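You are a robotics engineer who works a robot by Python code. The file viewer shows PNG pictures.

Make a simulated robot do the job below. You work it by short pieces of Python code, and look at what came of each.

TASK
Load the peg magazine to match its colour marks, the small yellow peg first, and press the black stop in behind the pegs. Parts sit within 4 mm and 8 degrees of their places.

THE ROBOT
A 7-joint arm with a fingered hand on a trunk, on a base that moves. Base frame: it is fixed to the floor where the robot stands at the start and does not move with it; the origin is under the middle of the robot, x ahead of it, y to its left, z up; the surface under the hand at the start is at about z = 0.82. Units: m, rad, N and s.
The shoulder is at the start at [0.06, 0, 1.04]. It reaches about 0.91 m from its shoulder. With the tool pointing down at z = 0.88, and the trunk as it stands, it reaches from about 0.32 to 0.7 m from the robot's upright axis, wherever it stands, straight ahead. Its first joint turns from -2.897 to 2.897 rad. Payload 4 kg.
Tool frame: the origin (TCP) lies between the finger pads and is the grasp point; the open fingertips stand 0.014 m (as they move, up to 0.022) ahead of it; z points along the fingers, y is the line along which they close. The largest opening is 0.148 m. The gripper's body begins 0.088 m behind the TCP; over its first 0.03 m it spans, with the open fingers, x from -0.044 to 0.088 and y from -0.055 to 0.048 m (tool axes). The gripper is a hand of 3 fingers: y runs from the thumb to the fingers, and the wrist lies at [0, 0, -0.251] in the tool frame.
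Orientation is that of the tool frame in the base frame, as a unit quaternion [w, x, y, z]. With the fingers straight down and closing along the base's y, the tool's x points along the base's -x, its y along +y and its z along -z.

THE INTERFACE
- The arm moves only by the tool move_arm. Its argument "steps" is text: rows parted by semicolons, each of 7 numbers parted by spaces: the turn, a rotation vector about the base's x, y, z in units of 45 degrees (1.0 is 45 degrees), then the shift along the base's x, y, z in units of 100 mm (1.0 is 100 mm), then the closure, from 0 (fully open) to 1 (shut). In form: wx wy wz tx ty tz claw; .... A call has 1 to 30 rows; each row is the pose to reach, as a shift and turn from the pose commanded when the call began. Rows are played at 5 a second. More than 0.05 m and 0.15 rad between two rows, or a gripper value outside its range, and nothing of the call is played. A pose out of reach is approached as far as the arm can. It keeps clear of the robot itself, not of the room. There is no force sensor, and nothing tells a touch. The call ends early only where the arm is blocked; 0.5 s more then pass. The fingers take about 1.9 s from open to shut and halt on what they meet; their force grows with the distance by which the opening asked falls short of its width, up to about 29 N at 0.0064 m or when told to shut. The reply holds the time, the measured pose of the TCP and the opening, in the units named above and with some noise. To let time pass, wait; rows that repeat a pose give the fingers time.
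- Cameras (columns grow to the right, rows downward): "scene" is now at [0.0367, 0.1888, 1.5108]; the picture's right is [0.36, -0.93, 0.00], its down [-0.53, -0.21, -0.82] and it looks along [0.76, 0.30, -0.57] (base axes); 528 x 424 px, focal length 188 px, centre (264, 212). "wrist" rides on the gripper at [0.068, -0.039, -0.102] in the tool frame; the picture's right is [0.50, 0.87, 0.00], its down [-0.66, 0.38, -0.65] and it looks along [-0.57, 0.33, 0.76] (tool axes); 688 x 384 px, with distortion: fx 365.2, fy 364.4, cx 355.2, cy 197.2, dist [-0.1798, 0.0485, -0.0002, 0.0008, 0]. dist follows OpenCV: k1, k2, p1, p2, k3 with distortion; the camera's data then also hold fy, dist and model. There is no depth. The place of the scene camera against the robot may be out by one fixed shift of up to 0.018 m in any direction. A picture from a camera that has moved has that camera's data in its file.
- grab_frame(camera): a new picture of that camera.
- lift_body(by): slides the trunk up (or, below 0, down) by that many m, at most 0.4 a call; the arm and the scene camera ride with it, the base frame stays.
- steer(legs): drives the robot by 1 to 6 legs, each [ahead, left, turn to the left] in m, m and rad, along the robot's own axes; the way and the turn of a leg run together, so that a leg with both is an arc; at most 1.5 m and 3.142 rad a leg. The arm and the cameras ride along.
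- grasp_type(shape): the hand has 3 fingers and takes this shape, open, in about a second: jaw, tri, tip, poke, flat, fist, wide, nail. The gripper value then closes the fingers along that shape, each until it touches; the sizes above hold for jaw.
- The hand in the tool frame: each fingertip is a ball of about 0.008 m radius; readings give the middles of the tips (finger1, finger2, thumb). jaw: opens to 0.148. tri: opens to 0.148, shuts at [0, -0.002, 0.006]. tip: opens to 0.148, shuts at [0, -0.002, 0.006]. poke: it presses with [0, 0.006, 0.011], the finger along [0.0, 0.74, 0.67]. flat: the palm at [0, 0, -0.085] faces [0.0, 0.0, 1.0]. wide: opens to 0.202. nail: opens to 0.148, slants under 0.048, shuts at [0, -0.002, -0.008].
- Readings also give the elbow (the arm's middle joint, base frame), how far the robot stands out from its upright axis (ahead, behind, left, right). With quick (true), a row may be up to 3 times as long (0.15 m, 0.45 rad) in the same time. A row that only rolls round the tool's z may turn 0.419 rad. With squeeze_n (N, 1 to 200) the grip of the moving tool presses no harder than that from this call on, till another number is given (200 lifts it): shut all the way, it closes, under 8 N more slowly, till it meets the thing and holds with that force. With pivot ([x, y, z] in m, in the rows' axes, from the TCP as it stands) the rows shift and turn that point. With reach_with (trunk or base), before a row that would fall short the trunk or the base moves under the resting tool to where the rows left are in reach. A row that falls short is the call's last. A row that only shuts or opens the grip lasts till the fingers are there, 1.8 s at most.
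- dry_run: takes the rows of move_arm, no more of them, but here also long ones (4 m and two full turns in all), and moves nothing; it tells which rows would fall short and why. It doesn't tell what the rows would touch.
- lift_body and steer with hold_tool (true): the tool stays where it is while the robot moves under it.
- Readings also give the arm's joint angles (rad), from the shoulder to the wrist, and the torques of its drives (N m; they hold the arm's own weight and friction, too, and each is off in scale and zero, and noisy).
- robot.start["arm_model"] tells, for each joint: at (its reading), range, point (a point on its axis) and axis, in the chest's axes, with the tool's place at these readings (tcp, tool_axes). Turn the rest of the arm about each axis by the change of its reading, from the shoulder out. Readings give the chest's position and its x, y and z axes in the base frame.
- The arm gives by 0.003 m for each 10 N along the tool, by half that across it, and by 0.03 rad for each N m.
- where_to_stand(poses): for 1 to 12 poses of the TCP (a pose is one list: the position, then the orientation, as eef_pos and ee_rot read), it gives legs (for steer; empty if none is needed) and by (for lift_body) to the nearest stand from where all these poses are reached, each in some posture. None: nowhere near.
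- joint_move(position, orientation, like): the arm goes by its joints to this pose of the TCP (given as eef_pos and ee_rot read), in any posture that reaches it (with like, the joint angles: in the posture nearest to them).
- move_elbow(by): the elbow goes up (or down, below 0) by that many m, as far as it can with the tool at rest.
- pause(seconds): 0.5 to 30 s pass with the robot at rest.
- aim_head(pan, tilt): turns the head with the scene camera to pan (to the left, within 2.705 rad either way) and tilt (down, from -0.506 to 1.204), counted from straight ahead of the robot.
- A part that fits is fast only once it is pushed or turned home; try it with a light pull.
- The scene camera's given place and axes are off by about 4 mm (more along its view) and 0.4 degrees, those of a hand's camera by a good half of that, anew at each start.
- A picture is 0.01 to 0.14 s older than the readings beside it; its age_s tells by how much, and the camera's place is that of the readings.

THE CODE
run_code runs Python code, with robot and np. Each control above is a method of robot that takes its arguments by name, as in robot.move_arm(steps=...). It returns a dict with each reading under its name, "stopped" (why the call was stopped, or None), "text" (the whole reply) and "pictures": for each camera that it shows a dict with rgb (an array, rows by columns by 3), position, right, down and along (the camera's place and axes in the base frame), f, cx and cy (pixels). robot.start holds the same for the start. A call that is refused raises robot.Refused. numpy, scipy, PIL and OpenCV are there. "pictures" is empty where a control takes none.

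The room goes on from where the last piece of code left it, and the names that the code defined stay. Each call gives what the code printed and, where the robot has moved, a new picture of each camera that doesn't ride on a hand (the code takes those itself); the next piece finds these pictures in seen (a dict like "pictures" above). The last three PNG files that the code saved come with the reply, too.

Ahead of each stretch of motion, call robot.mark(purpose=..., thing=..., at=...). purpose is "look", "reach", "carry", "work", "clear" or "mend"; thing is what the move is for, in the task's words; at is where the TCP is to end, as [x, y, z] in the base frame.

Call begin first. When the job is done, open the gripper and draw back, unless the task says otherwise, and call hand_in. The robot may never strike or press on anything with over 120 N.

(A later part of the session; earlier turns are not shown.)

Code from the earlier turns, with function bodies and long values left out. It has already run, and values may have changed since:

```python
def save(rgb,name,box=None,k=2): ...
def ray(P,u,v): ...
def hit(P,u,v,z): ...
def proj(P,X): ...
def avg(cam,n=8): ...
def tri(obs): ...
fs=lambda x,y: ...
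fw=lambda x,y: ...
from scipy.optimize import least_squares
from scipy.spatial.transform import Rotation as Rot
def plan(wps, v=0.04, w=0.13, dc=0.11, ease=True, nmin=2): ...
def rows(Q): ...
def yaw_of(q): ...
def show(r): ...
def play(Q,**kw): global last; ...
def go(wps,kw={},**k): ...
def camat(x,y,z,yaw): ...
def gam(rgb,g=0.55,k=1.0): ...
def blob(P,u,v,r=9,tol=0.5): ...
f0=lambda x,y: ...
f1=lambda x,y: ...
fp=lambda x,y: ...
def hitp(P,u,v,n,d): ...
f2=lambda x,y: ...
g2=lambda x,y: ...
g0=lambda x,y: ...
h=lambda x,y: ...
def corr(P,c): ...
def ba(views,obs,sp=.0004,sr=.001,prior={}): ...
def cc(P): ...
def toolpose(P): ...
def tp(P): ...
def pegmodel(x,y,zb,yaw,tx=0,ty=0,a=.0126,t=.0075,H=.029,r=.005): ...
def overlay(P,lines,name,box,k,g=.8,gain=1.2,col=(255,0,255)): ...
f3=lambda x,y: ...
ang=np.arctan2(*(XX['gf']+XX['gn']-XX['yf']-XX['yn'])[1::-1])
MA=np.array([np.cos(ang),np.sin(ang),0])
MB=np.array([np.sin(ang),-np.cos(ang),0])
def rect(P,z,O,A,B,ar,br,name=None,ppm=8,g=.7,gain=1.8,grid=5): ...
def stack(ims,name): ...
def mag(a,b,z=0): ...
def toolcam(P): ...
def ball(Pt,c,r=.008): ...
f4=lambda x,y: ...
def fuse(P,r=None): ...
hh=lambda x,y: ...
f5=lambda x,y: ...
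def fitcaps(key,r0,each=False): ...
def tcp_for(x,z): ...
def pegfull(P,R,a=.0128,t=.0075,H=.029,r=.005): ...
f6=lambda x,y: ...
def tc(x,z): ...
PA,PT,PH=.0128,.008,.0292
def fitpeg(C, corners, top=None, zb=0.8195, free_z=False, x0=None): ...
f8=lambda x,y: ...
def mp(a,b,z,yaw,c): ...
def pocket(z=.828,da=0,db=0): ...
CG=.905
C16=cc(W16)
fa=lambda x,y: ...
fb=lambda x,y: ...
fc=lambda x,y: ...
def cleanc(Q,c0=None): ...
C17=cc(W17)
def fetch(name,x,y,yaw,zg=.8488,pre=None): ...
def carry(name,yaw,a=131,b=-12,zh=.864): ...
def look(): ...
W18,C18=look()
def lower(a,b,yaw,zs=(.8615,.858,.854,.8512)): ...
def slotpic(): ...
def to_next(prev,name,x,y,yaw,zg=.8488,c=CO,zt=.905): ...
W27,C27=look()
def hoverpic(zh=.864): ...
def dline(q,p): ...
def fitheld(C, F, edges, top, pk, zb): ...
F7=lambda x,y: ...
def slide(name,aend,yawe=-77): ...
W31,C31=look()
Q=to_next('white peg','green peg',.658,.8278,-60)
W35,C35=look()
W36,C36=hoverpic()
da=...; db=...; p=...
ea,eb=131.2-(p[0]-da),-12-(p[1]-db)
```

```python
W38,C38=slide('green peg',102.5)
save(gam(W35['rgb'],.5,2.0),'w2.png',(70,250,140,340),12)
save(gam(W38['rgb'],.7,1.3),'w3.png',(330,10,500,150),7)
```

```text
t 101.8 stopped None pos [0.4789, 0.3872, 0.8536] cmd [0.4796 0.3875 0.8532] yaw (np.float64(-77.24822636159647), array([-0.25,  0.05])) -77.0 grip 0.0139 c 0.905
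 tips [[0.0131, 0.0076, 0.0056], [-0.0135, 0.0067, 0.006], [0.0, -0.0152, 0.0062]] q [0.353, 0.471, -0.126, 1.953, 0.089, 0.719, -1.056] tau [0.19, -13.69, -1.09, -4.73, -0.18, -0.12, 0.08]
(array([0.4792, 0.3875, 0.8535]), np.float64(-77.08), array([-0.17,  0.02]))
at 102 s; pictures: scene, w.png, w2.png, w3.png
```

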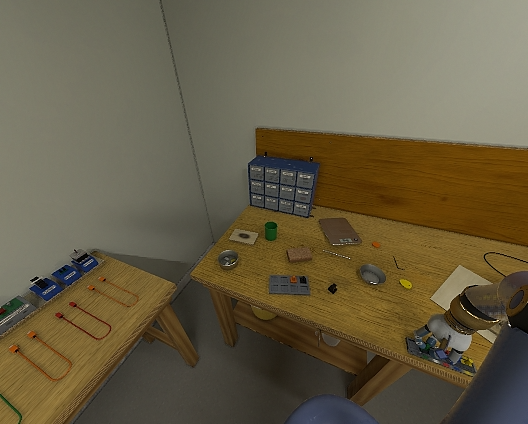

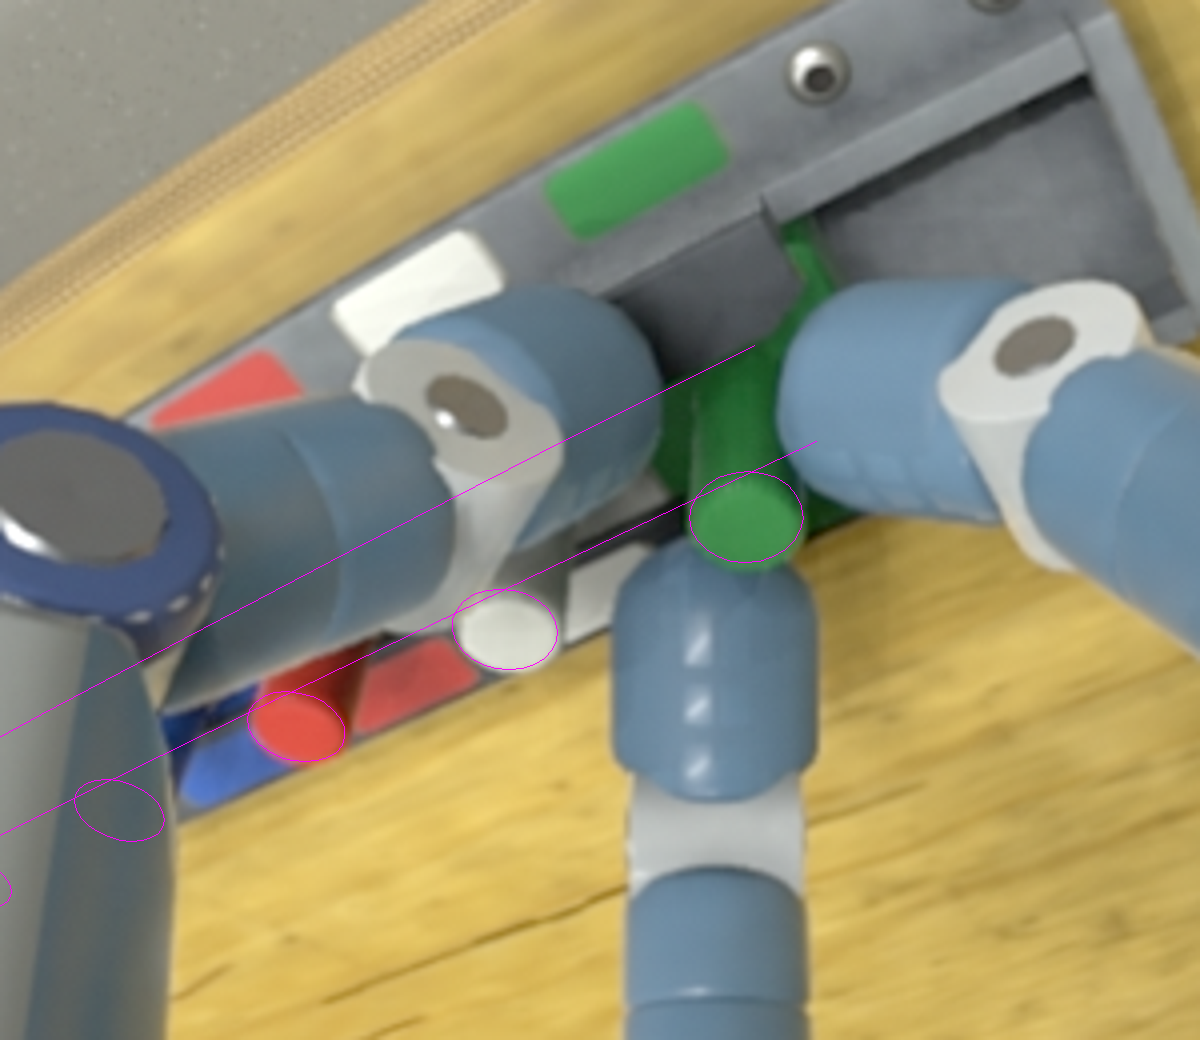

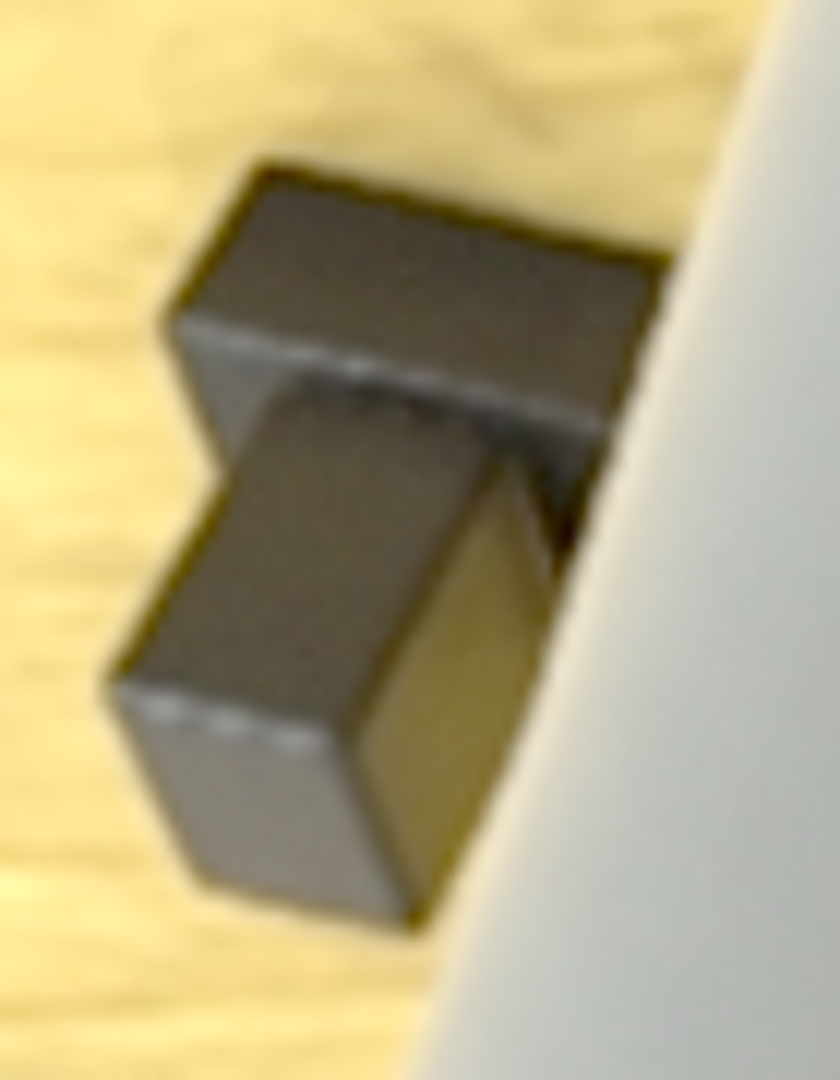

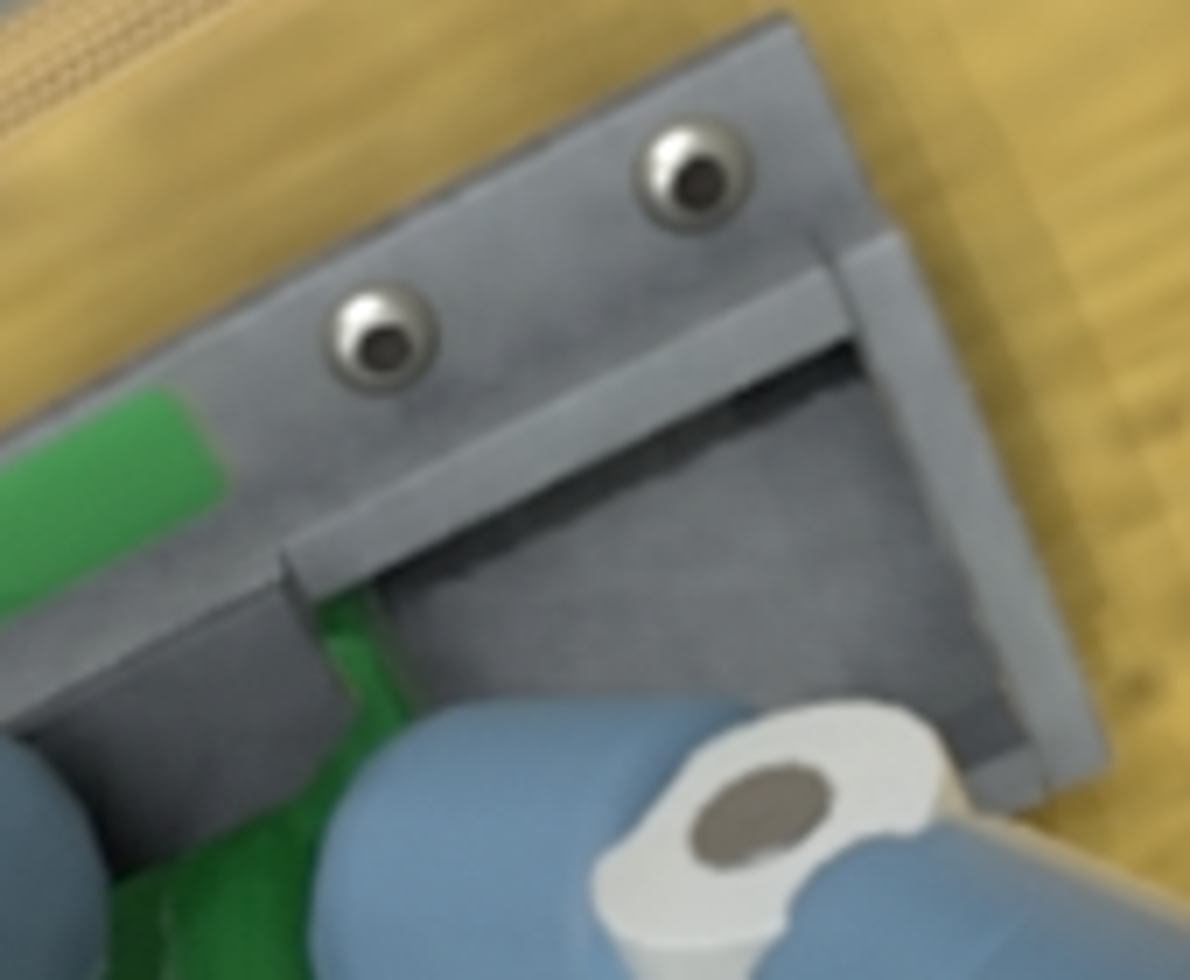

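```python
fd=lambda x,y:np.array((70+x/12-.5,250+y/12-.5))
# local: x along the base's near face (az 43), y towards az 133 (near side +y)
def stoppts(p):
    x,y,yaw,A,B,t,a,b,H=p[:9]
    R=Rot.from_euler('z',yaw,degrees=True).as_matrix()
    d={}
    for n,(sx,sy) in dict(mp=(-1,1),pp=(1,1),pm=(1,-1),mm=(-1,-1)).items():
        for lv,(u,v,z) in dict(b=(A,B,0),t=(A,B,t),h=(a,b,t),H=(a,b,H)).items(): d[lv+n]=np.array([x,y,.819])+R@[sx*u/2000,sy*v/2000,z/1000]
    return d
OB=[(C16,'bmp',fc(205,258)),(C16,'bpp',fc(537,208)),(C16,'bpm',fc(657,430)),(C16,'tmp',fc(184,372)),(C16,'tpp',fc(520,328)),(C16,'tpm',fc(637,547)),(C16,'Hmp',fc(230,598)),(C16,'Hpp',fc(388,582)),(C16,'Hpm',fc(500,762)),(C16,'Hmm',fc(340,780)),(C16,'hpp',fc(442,372)),
 (C35,'bmp',fd(260,158)),(C35,'tmp',fd(160,320)),(C35,'Hmp',fd(102,688)),(C35,'Hpp',fd(340,742)),(C35,'Hpm',fd(422,937)),(C35,'Hmm',fd(198,887)),(C35,'hpp',fd(505,450))]
def res(p):
    d=stoppts(p);return np.r_[np.concatenate([proj(C,d[k]+(np.r_[p[9:11],0] if C is C35 else 0))[0]-uv for C,k,uv in OB]),p[9:11]/.001]
o=least_squares(res,[.67,.6316,43,25,25,10,11,20,35,0,0],x_scale=[.001,.001,1,1,1,1,1,1,1,.001,.001]);SP=o.x;print(SP.round(4),o.fun.round(1))
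def stoplines(p,zb=.819):
    d=stoppts(p);return [np.array([d[l+n] for n in('mp','pp','pm','mm','mp')])+[0,0,zb-.819] for l in 'bthH']
overlay(C16,stoplines(SP),'w.png',(245,220,305,290),12,g=.5,gain=2)
for nm,C in dict(W27=C27,W31=C31,W17=C17,W18=C18).items():print(nm,proj(C,[SP[0],SP[1],.835]))
```

```text
[ 6.69800e-01  6.31500e-01  4.28416e+01  2.51690e+01  2.50921e+01
  1.11139e+01  1.22561e+01  2.00377e+01  3.00774e+01 -6.00000e-04
  9.00000e-04] [ 0.2 -0.3  0.2 -0.1 -0.1  0.5 -0.5 -0.  -0.3 -0.2 -0.   0.6 -0.2 -0.1
  0.7 -0.5  0.2 -0.4 -0.2 -0.3 -0.1 -0.8 -0.1  0.6 -0.2  0.8  0.3  0.3
 -0.   0.5 -0.3  0.  -0.  -0.2 -0.1 -0.9 -0.6  0.9]
W27 [[181.12145143 264.67939265]]
W31 [[ 81.10664021 316.29670852]]
W17 [[258.87192675 288.61474111]]
W18 [[250.59992848 332.55712715]]
at 102 s; pictures: w.png
```

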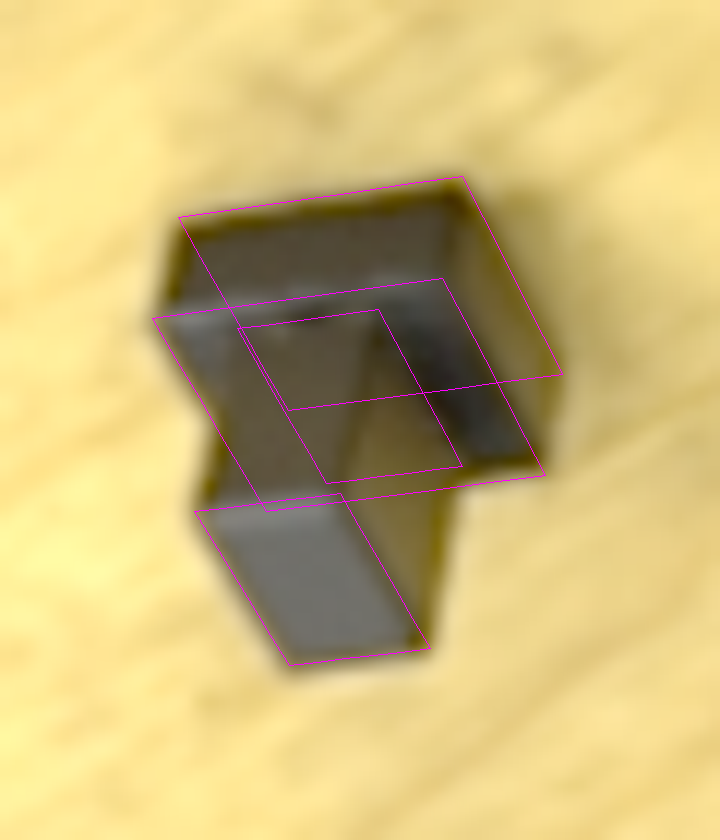

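```python
Q=to_next('green peg','black stop',.6700,.6317,-17.2,zg=.8475,c=.905)[:-4]
n=len(Q);Q[:,4]=np.r_[[CG]*3,np.linspace(CG,.70,7)[1:],[.70]*(n-9)]
Q[-1,2]=.880;Q[-2,2]=.890
print(Q.round(3));print(np.abs(np.diff(Q[:,3])).max())
if np.abs(np.diff(Q[:,3])).max()>8.4:
    Q[2:,3]=-77+(77-17.2)*np.interp(np.arange(n-2),[0,1,n-4,n-3],[0,.06,.96,1]);print(Q[:,3].round(1))
play(Q)
W39,C39=look();print(tp(W39))
overlay(C39,stoplines(SP),'w.png',(300,50,420,170),8,g=.5,gain=2)
save(gam(W39['rgb'],.5,2.0),'w2.png',(300,50,420,170),8)
```

```text
[[  0.48    0.389   0.856 -77.      0.905]
 [  0.48    0.389   0.865 -77.      0.905]
 [  0.483   0.393   0.878 -77.      0.905]
 [  0.494   0.407   0.889 -76.1     0.871]
 [  0.51    0.427   0.896 -71.702   0.837]
 [  0.529   0.452   0.901 -64.89    0.802]
 [  0.549   0.477   0.904 -57.069   0.768]
 [  0.568   0.501   0.905 -49.641   0.734]
 [  0.585   0.523   0.905 -43.158   0.7  ]
 [  0.602   0.545   0.904 -35.538   0.7  ]
 [  0.619   0.567   0.902 -27.807   0.7  ]
 [  0.636   0.588   0.899 -21.37    0.7  ]
 [  0.651   0.608   0.895 -17.63    0.7  ]
 [  0.664   0.625   0.89  -17.2     0.7  ]
 [  0.67    0.632   0.88  -17.2     0.7  ]]
7.821235194312649
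t 105.3 stopped None pos [0.668, 0.6313, 0.8803] cmd [0.67   0.6317 0.88  ] yaw (np.float64(-17.36153388047052), array([-0.21,  0.15])) -17.2 grip 0.0418 c 0.7
 tips [[0.0257, 0.0149, 0.0058], [-0.0261, 0.0148, 0.0061], [0.0005, -0.0305, 0.0062]] q [-0.07, 0.609, 0.188, 1.613, -0.136, 0.927, -1.258] tau [0.97, -15.91, 0.69, -5.43, 0.02, -0.1, 0.0]
(array([0.6691, 0.6319, 0.8803]), np.float64(-17.34), array([-0.37,  0.12]))
at 105 s; pictures: scene, w.png, w2.png
```

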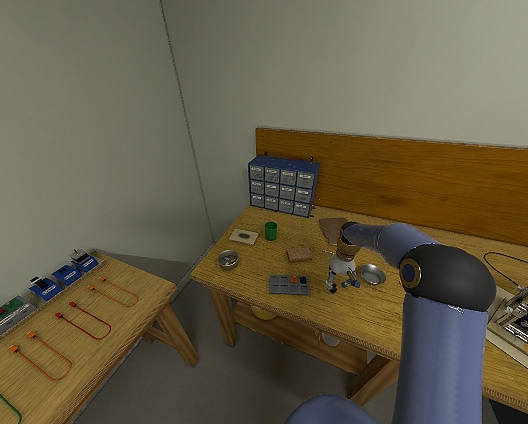

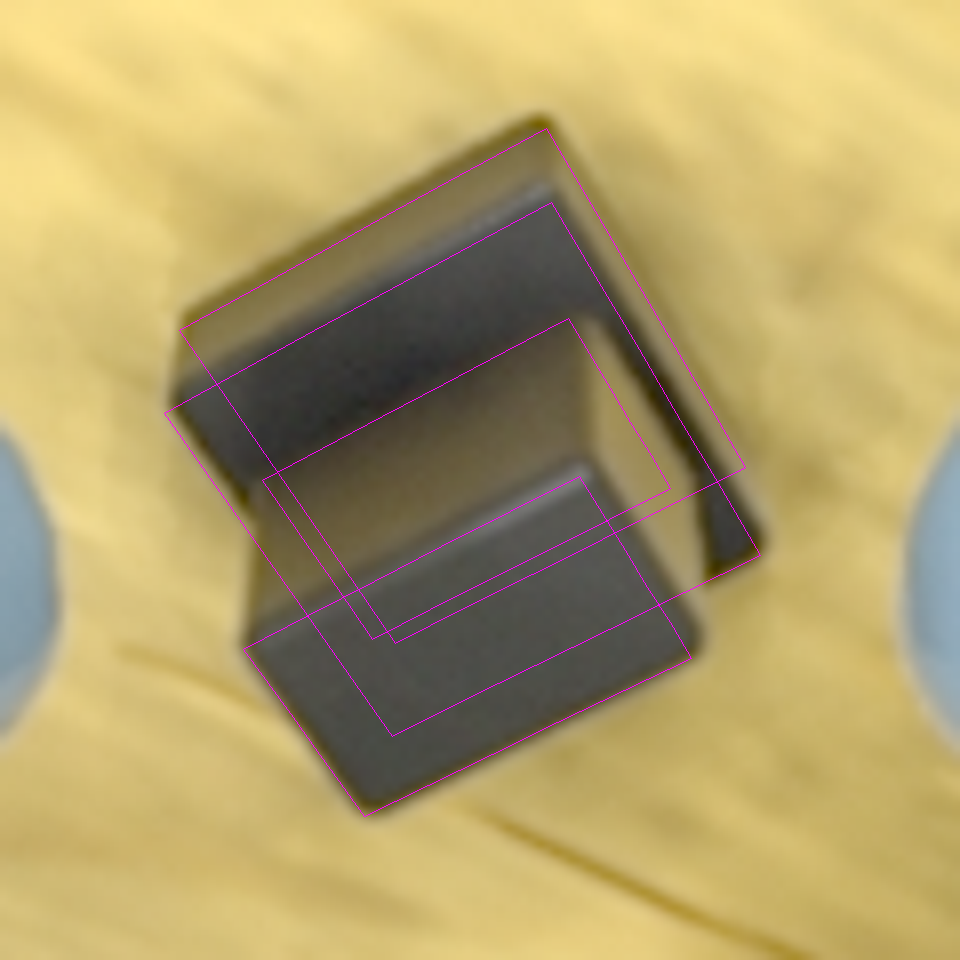

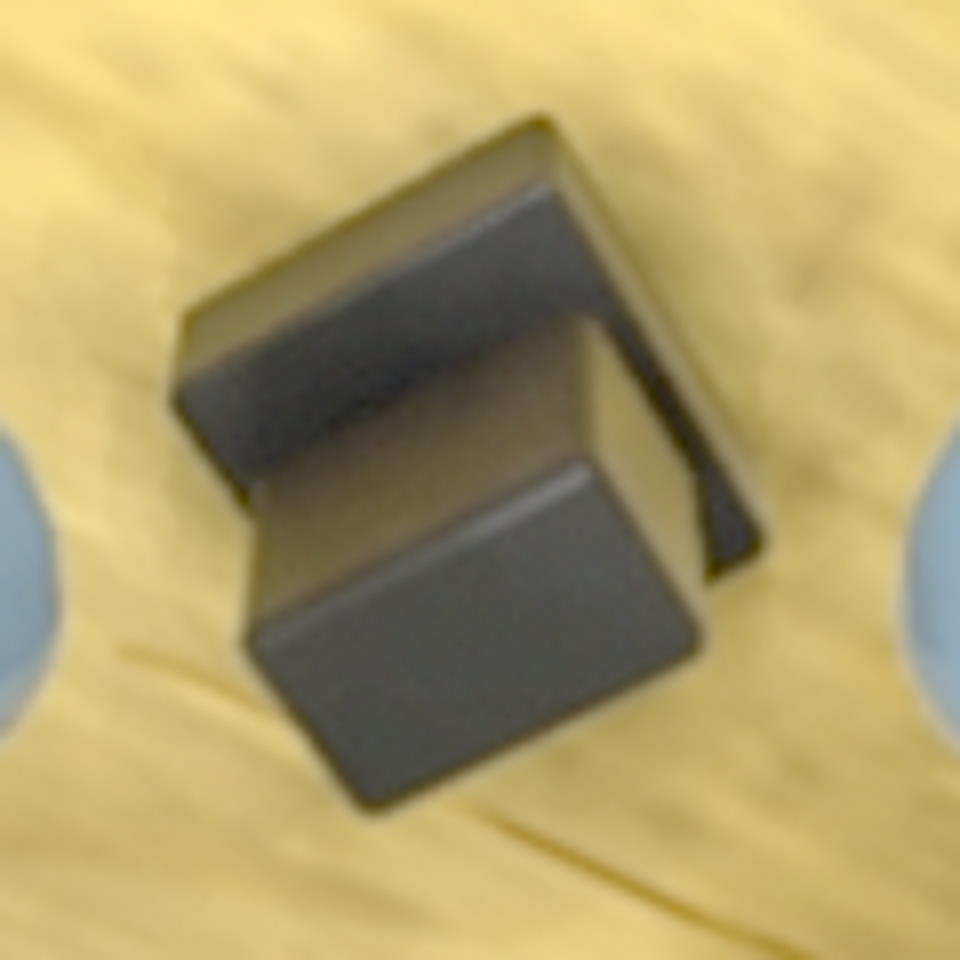

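```python
OB2=[(C39,'bmm',f8(183,317)),(C39,'bmp',f8(546,107)),(C39,'tmm',f8(166,400)),(C39,'tmp',f8(549,180)),(C39,'tpp',f8(773,549)),(C39,'Hmm',f8(238,645)),(C39,'Hmp',f8(587,455)),(C39,'Hpp',f8(709,648)),(C39,'Hpm',f8(368,824)),(C39,'hmp',f8(588,308))]
def res(p):
    d=stoppts(p);r=[(proj(C,d[k]+np.r_[p[9:11] if C is C35 else p[11:13],0])[0]-uv)*.5 for C,k,uv in OB]+[proj(C,d[k])[0]-uv for C,k,uv in OB2]
    return np.r_[np.concatenate(r),p[9:13]/.001*.5]
o=least_squares(res,[*SP,0,0],x_scale=[.001,.001,1,1,1,1,1,1,1,.001,.001,.001,.001]);SP=o.x;print(SP.round(4),o.fun[-24:].round(1))
overlay(C39,stoplines(SP),'w.png',(300,50,420,170),8,g=.8,gain=1.5)
O=np.array([SP[0],SP[1],0]);A_=np.array([np.cos(np.radians(SP[2])),np.sin(np.radians(SP[2])),0]);B_=np.array([A_[1],-A_[0],0])
rect(C39,.819+SP[5]/1000,O,A_,B_,(-20,20),(-20,20),'w2.png',ppm=24,g=.8,gain=1.6,grid=2)
```

```text
[ 6.69100e-01  6.31800e-01  4.34546e+01  2.61813e+01  2.50448e+01
  1.13152e+01  1.26725e+01  2.10372e+01  3.03952e+01  1.00000e-04
  1.20000e-03  7.00000e-04 -3.00000e-04] [-0.3 -0.  -0.   0.3 -0.1  0.1  0.2  0.6 -0.   0.3  0.3 -0.   0.7  0.5
  0.2 -0.1 -0.  -0.8 -1.  -0.8  0.   0.6  0.3 -0.1]
at 105 s; pictures: w.png, w2.png
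```

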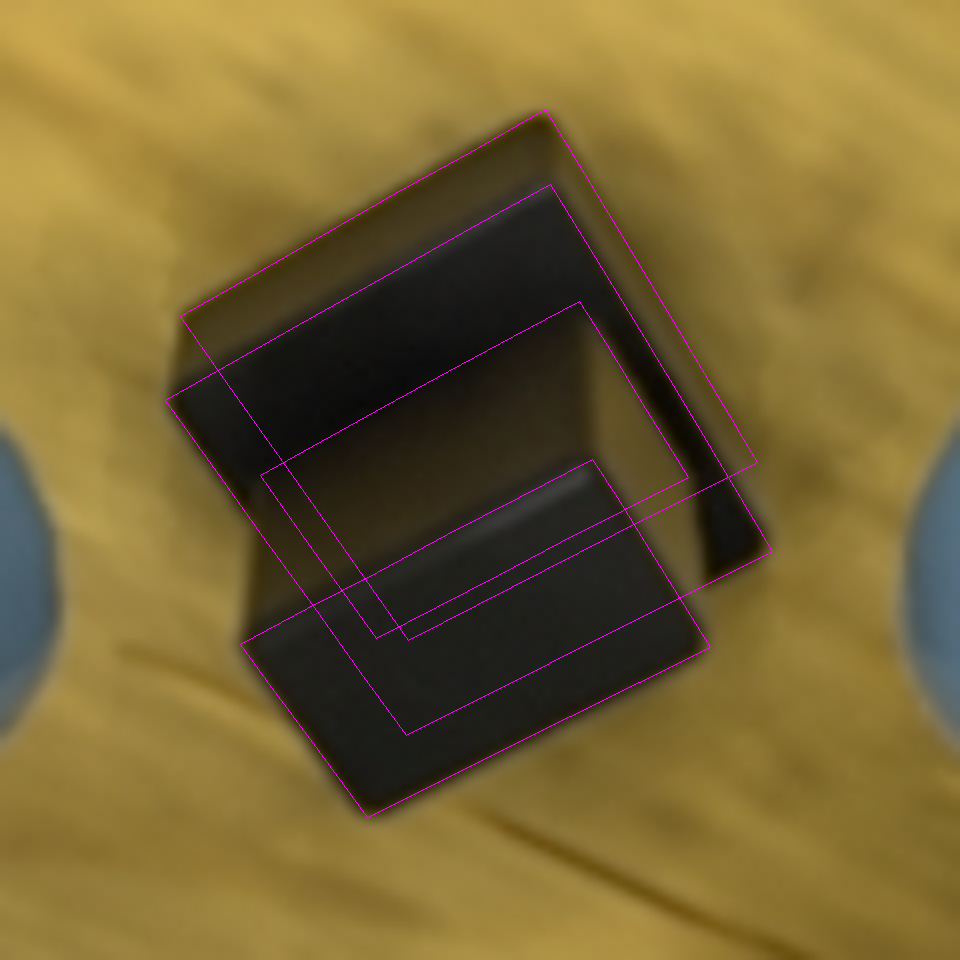

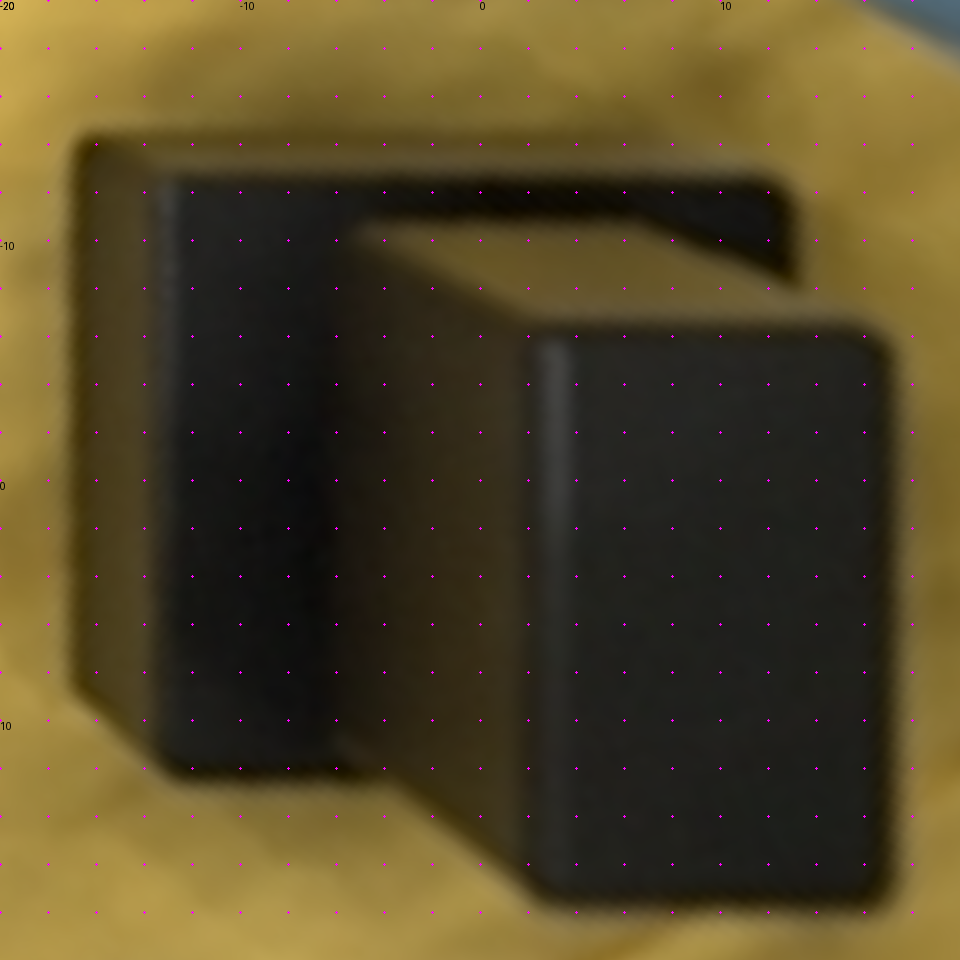

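```python
gx,gy,gz,gyaw=.6686,.6331,.8478,-16.5
Q=np.array([[.6695,.6322,.876,-17,.77],[.6689,.6328,.868,-16.6,.77],[gx,gy,.859,gyaw,.77],[gx,gy,.8515,gyaw,.77],[gx,gy,gz,gyaw,.77]])
r=fetch('black stop',gx,gy,gyaw,zg=gz,pre=Q)
W40,C40=look();print(tp(W40))
overlay(C40,stoplines(SP),'w.png',(260,70,460,250),6,g=.55,gain=1.8)
```

```text
t 107.8 stopped None pos [0.6682, 0.6325, 0.8474] cmd [0.6686 0.6331 0.8478] yaw (np.float64(-16.325163839881256), array([-0.34,  0.05])) -16.5 grip 0.0131 c 1.0
 tips [[0.0119, 0.0072, 0.006], [-0.0131, 0.0075, 0.0061], [0.0002, -0.0142, 0.0056]] q [-0.089, 0.658, 0.164, 1.642, -0.134, 0.846, -1.276] tau [0.49, -15.64, 0.44, -5.35, -0.07, -0.06, 0.03]
(array([0.6679, 0.6325, 0.8477]), np.float64(-16.45), array([-0.28,  0.11]))
at 108 s; pictures: scene, w.png
```

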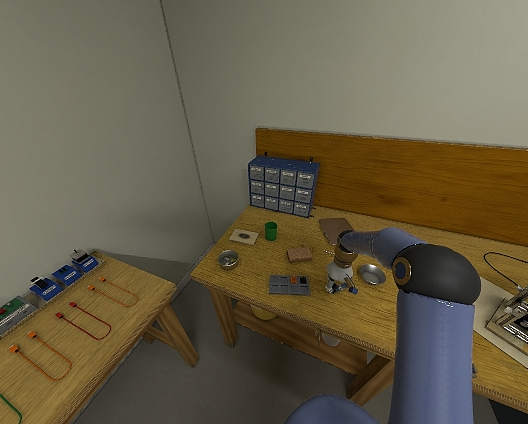

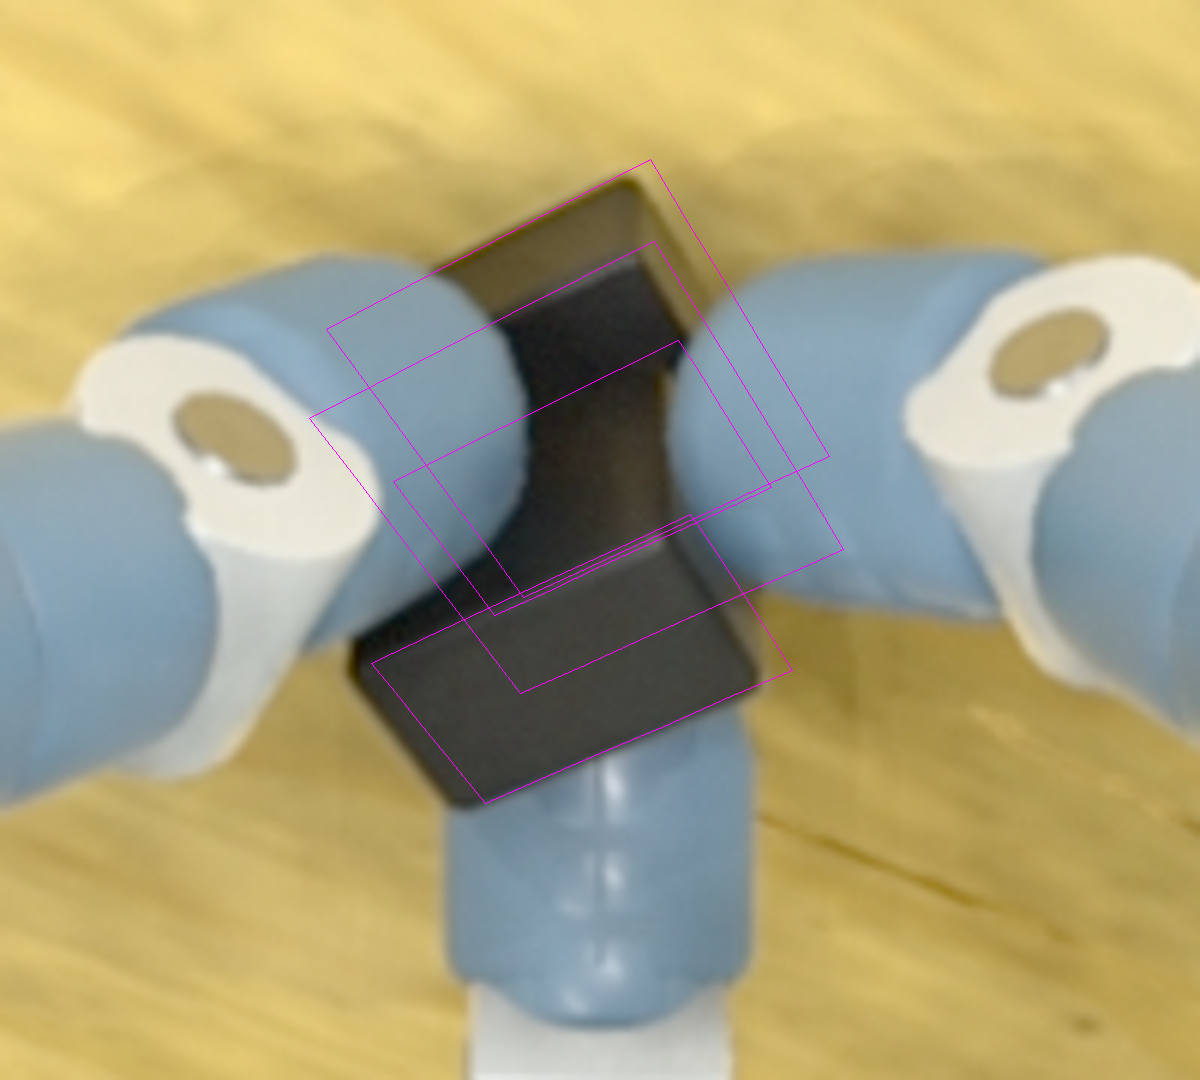

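```python
carry('black stop',-77,a=136,b=-11.5,zh=.865)
W41,C41=look();print(tp(W41))
def stopat(a,b,zb,dyaw=0):
    q=mag(a,b);p=SP.copy();p[0:3]=q[0],q[1],np.degrees(ang)-90+dyaw;return stoplines(p,zb)
overlay(C41,stopat(132.3,-12,.865-.0288)+pocket(),'w.png',(270,50,450,220),7,g=.55,gain=1.8)
save(gam(W41['rgb'],.55,1.8),'w2.png',(270,50,450,220),7)
```

```text
t 111.7 stopped None pos [0.4884, 0.4191, 0.8635] cmd [0.4895 0.4195 0.865 ] yaw (np.float64(-76.9257904403132), array([-0.04,  0.32])) -77.0 grip 0.014 c 1.0
 tips [[0.0129, 0.0067, 0.0052], [-0.0139, 0.0078, 0.0044], [0.0002, -0.0142, 0.0056]] q [0.286, 0.419, -0.113, 2.0, 0.063, 0.723, -0.963] tau [1.21, -12.31, -0.79, -5.18, 0.0, 0.02, -0.01]
(array([0.4887, 0.4191, 0.8643]), np.float64(-76.85), array([-0.01,  0.38]))
at 112 s; pictures: scene, w.png, w2.png
```

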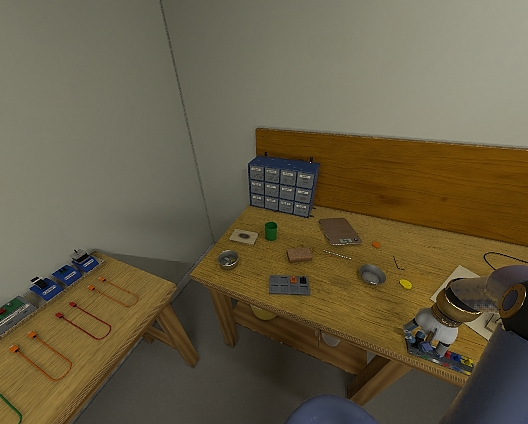

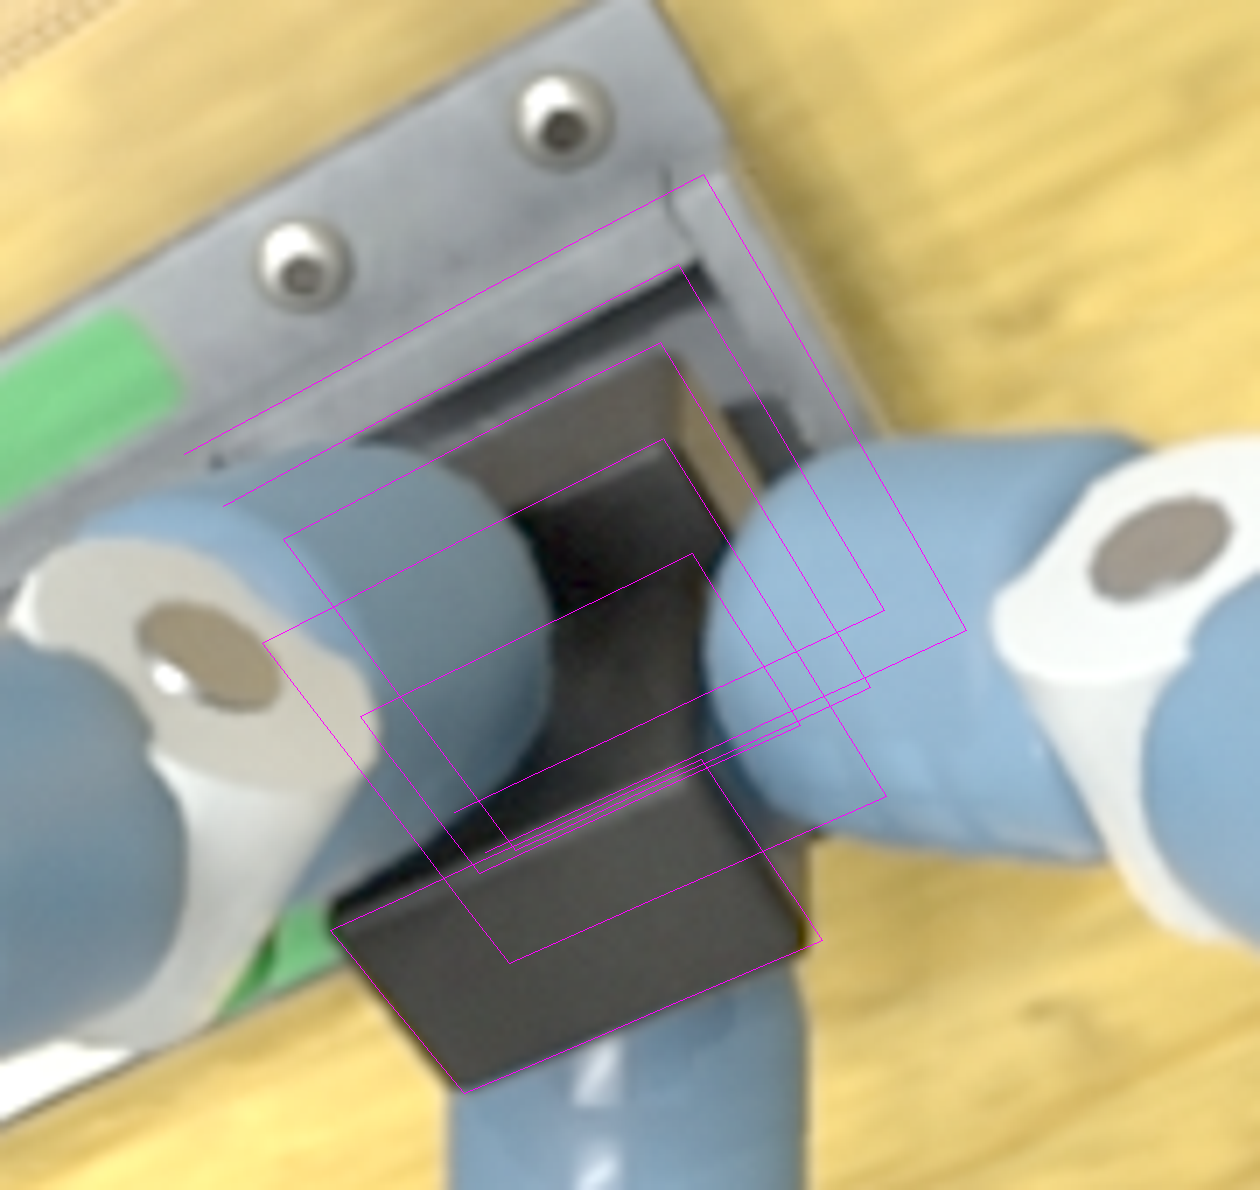

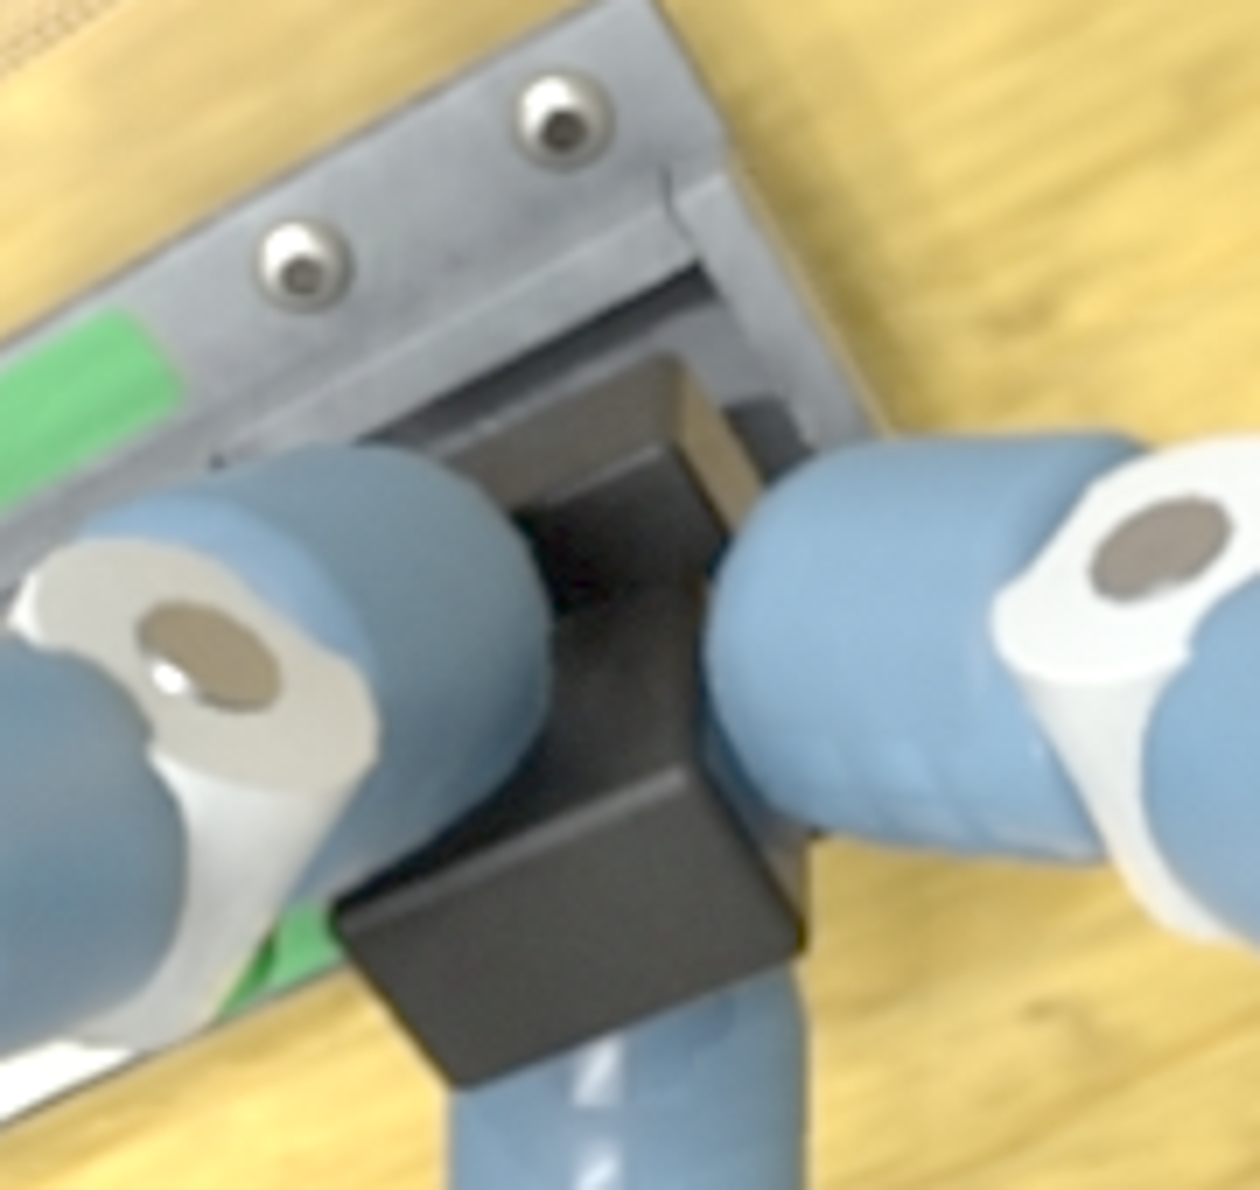

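```python
def fitstop(C,F,edges,tops,pk,zb):
    def pres(p):
        r=[]
        for k,(A,B) in dict(n=((114.5,-25.4),(146.3,-25.4)),b=((146.3,-25.4),(146.3,1.5))).items():
            q=proj(C,np.linspace(mag(A[0]+p[0],A[1]+p[1],.828),mag(B[0]+p[0],B[1]+p[1],.828),30));r+=[dline(q,F(*x)) for x in pk[k]]
        return r
    o=least_squares(pres,[0,0]);da,db=o.x;print('pocket offset a,b',o.x.round(2),o.fun.round(1))
    def model(p):
        R=Rot.from_rotvec(np.radians(p[4])*MA+np.radians(p[5])*MB).as_matrix()@Rot.from_euler('z',np.degrees(ang)+p[3],degrees=True).as_matrix()
        return mag(p[0],p[1],zb+p[2]/1000),R
    E=dict(bn=([-1,1,0],[1,1,0]),tn=([-1,1,1],[1,1,1]),bb=([1,1,0],[1,-1,0]),tb=([1,1,1],[1,-1,1]));D=np.array([SP[4]/2,SP[3]/2,SP[5]])/1000
    HT=np.array([[-1,1,1],[1,1,1],[1,-1,1],[-1,-1,1]])*np.array([SP[7]/2,SP[6]/2,SP[8]])/1000
    def res(p):
        P,R=model(p);r=[]
        for k,pts in edges.items():
            q=proj(C,(np.linspace(*E[k],30)*D)@R.T+P);r+=[dline(q,F(*x))/.4 for x in pts]
        q=proj(C,HT@R.T+P)
        for i,x in enumerate(tops):
            if x is not None:r+=list((q[i]-F(*x))/.7)
        return r+[p[2]/.7,p[4]/4,p[5]/4]
    o=least_squares(res,[132,-12,0,0,0,0]);p=o.x;print('stop a,b rel pocket frame',round(p[0]-da,2),round(p[1]-db,2),'dz',p[2].round(2),'yaw',p[3].round(1),'tilt about a,b',p[4:].round(1),o.fun.round(1))
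    P,R=model(p);sq=np.array([[-1,1],[1,1],[1,-1],[-1,-1],[-1,1]])
    L=[np.c_[sq*D[:2],np.full(5,z)]@R.T+P for z in(0,D[2])]+[HT[[0,1,2,3,0]]@R.T+P]
    overlay(C,L+pocket(da=da,db=db),'w.png',(270,50,450,220),7,g=.55,gain=1.8);return p,da,db
p,da,db=fitstop(C41,F7,dict(bn=[(460,453),(650,354)],tn=[(555,487),(655,440)],bb=[(692,374),(758,482)],tb=[(685,462),(722,527)]),[(322,917),(693,760),(813,946),(461,1098)],dict(n=[(375,433),(690,264)],b=[(705,272),(808,450)]),.865-.0288)
```

```text
pocket offset a,b [1.04 0.41] [ 0.2 -0.2 -0.2  0.2]
stop a,b rel pocket frame 132.06 -12.21 dz 0.56 yaw 0.5 tilt about a,b [-1.8  1.7] [ 0.7  0.3 -1.6 -0.6 -0.1  0.  -0.5  0.6 -0.2  1.3 -0.5 -1.   0.4 -0.9
 -0.8 -1.4  0.8 -0.5  0.4]
at 112 s; pictures: w.png
```

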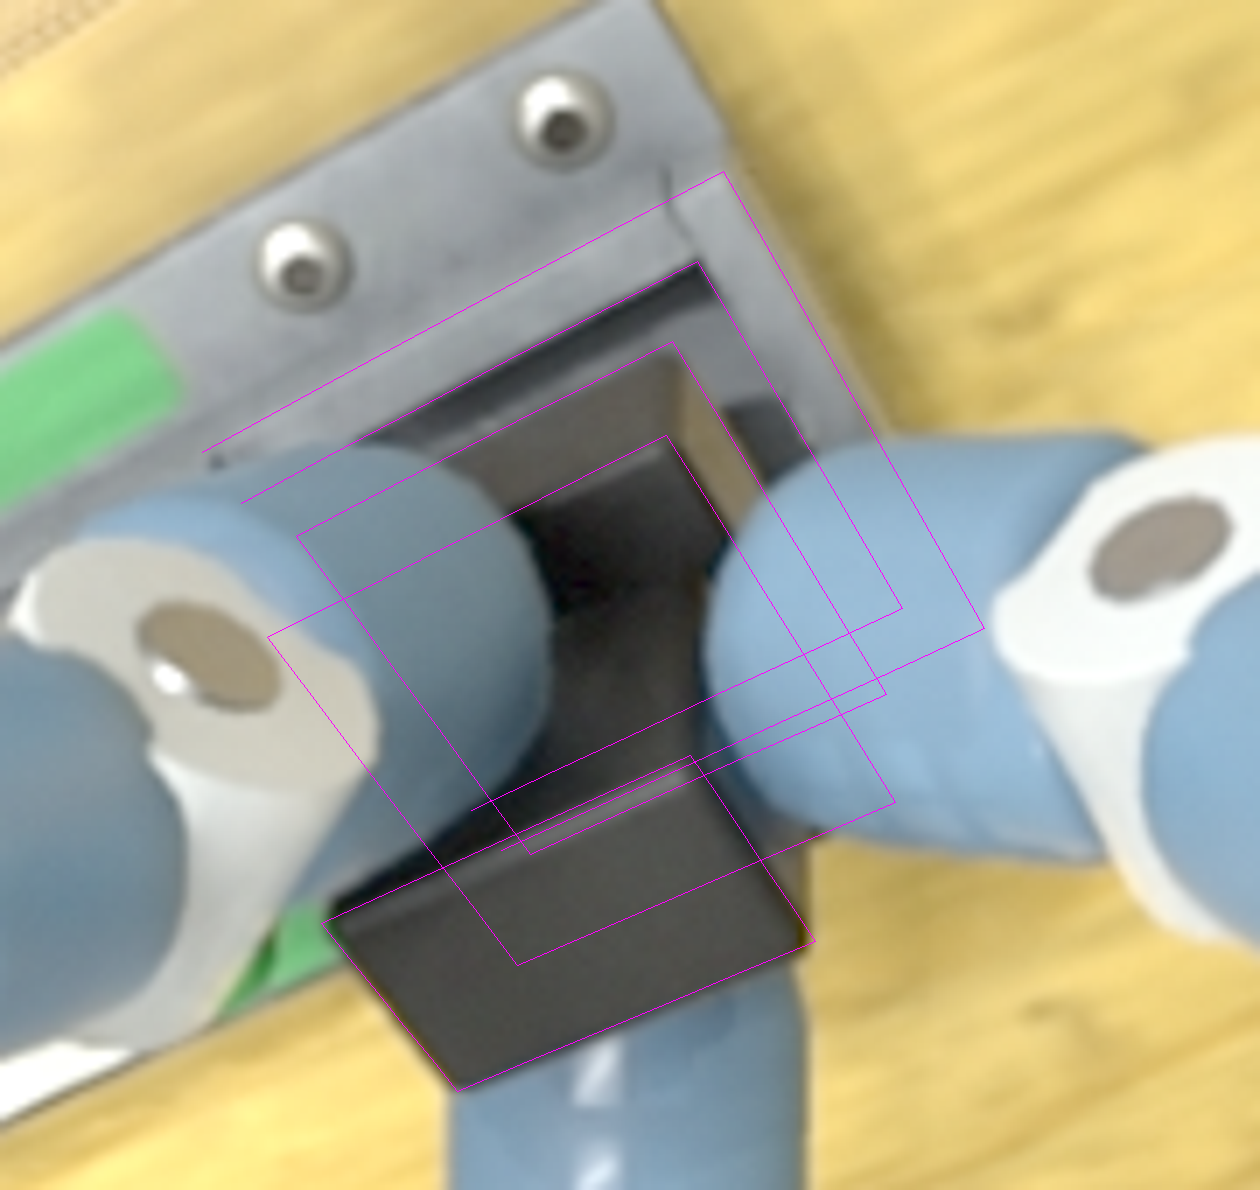

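```python
SA,SB,SY=136.1,-11.35,-77.3
play([mp(SA,SB,z,SY,1) for z in (.8625,.8595,.857,.855)])
W42,C42=look();print(tp(W42))
overlay(C42,pocket(),'w.png',(270,50,450,220),7,g=.55,gain=1.8)
```

```text
t 113.0 stopped None pos [0.4883, 0.4198, 0.8569] cmd [0.4897 0.4195 0.855 ] yaw (np.float64(-77.49877752556584), array([-0.18,  0.14])) -77.3 grip 0.0143 c 1.0
 tips [[0.0131, 0.0075, 0.0062], [-0.014, 0.0077, 0.0054], [0.0002, -0.0142, 0.0056]] q [0.288, 0.436, -0.112, 2.005, 0.07, 0.7, -0.96] tau [0.31, -12.07, -0.66, -4.16, -0.03, -0.2, 0.06]
(array([0.489 , 0.4194, 0.8558]), np.float64(-77.33), array([-0.04,  0.24]))
at 113 s; pictures: scene, w.png
```

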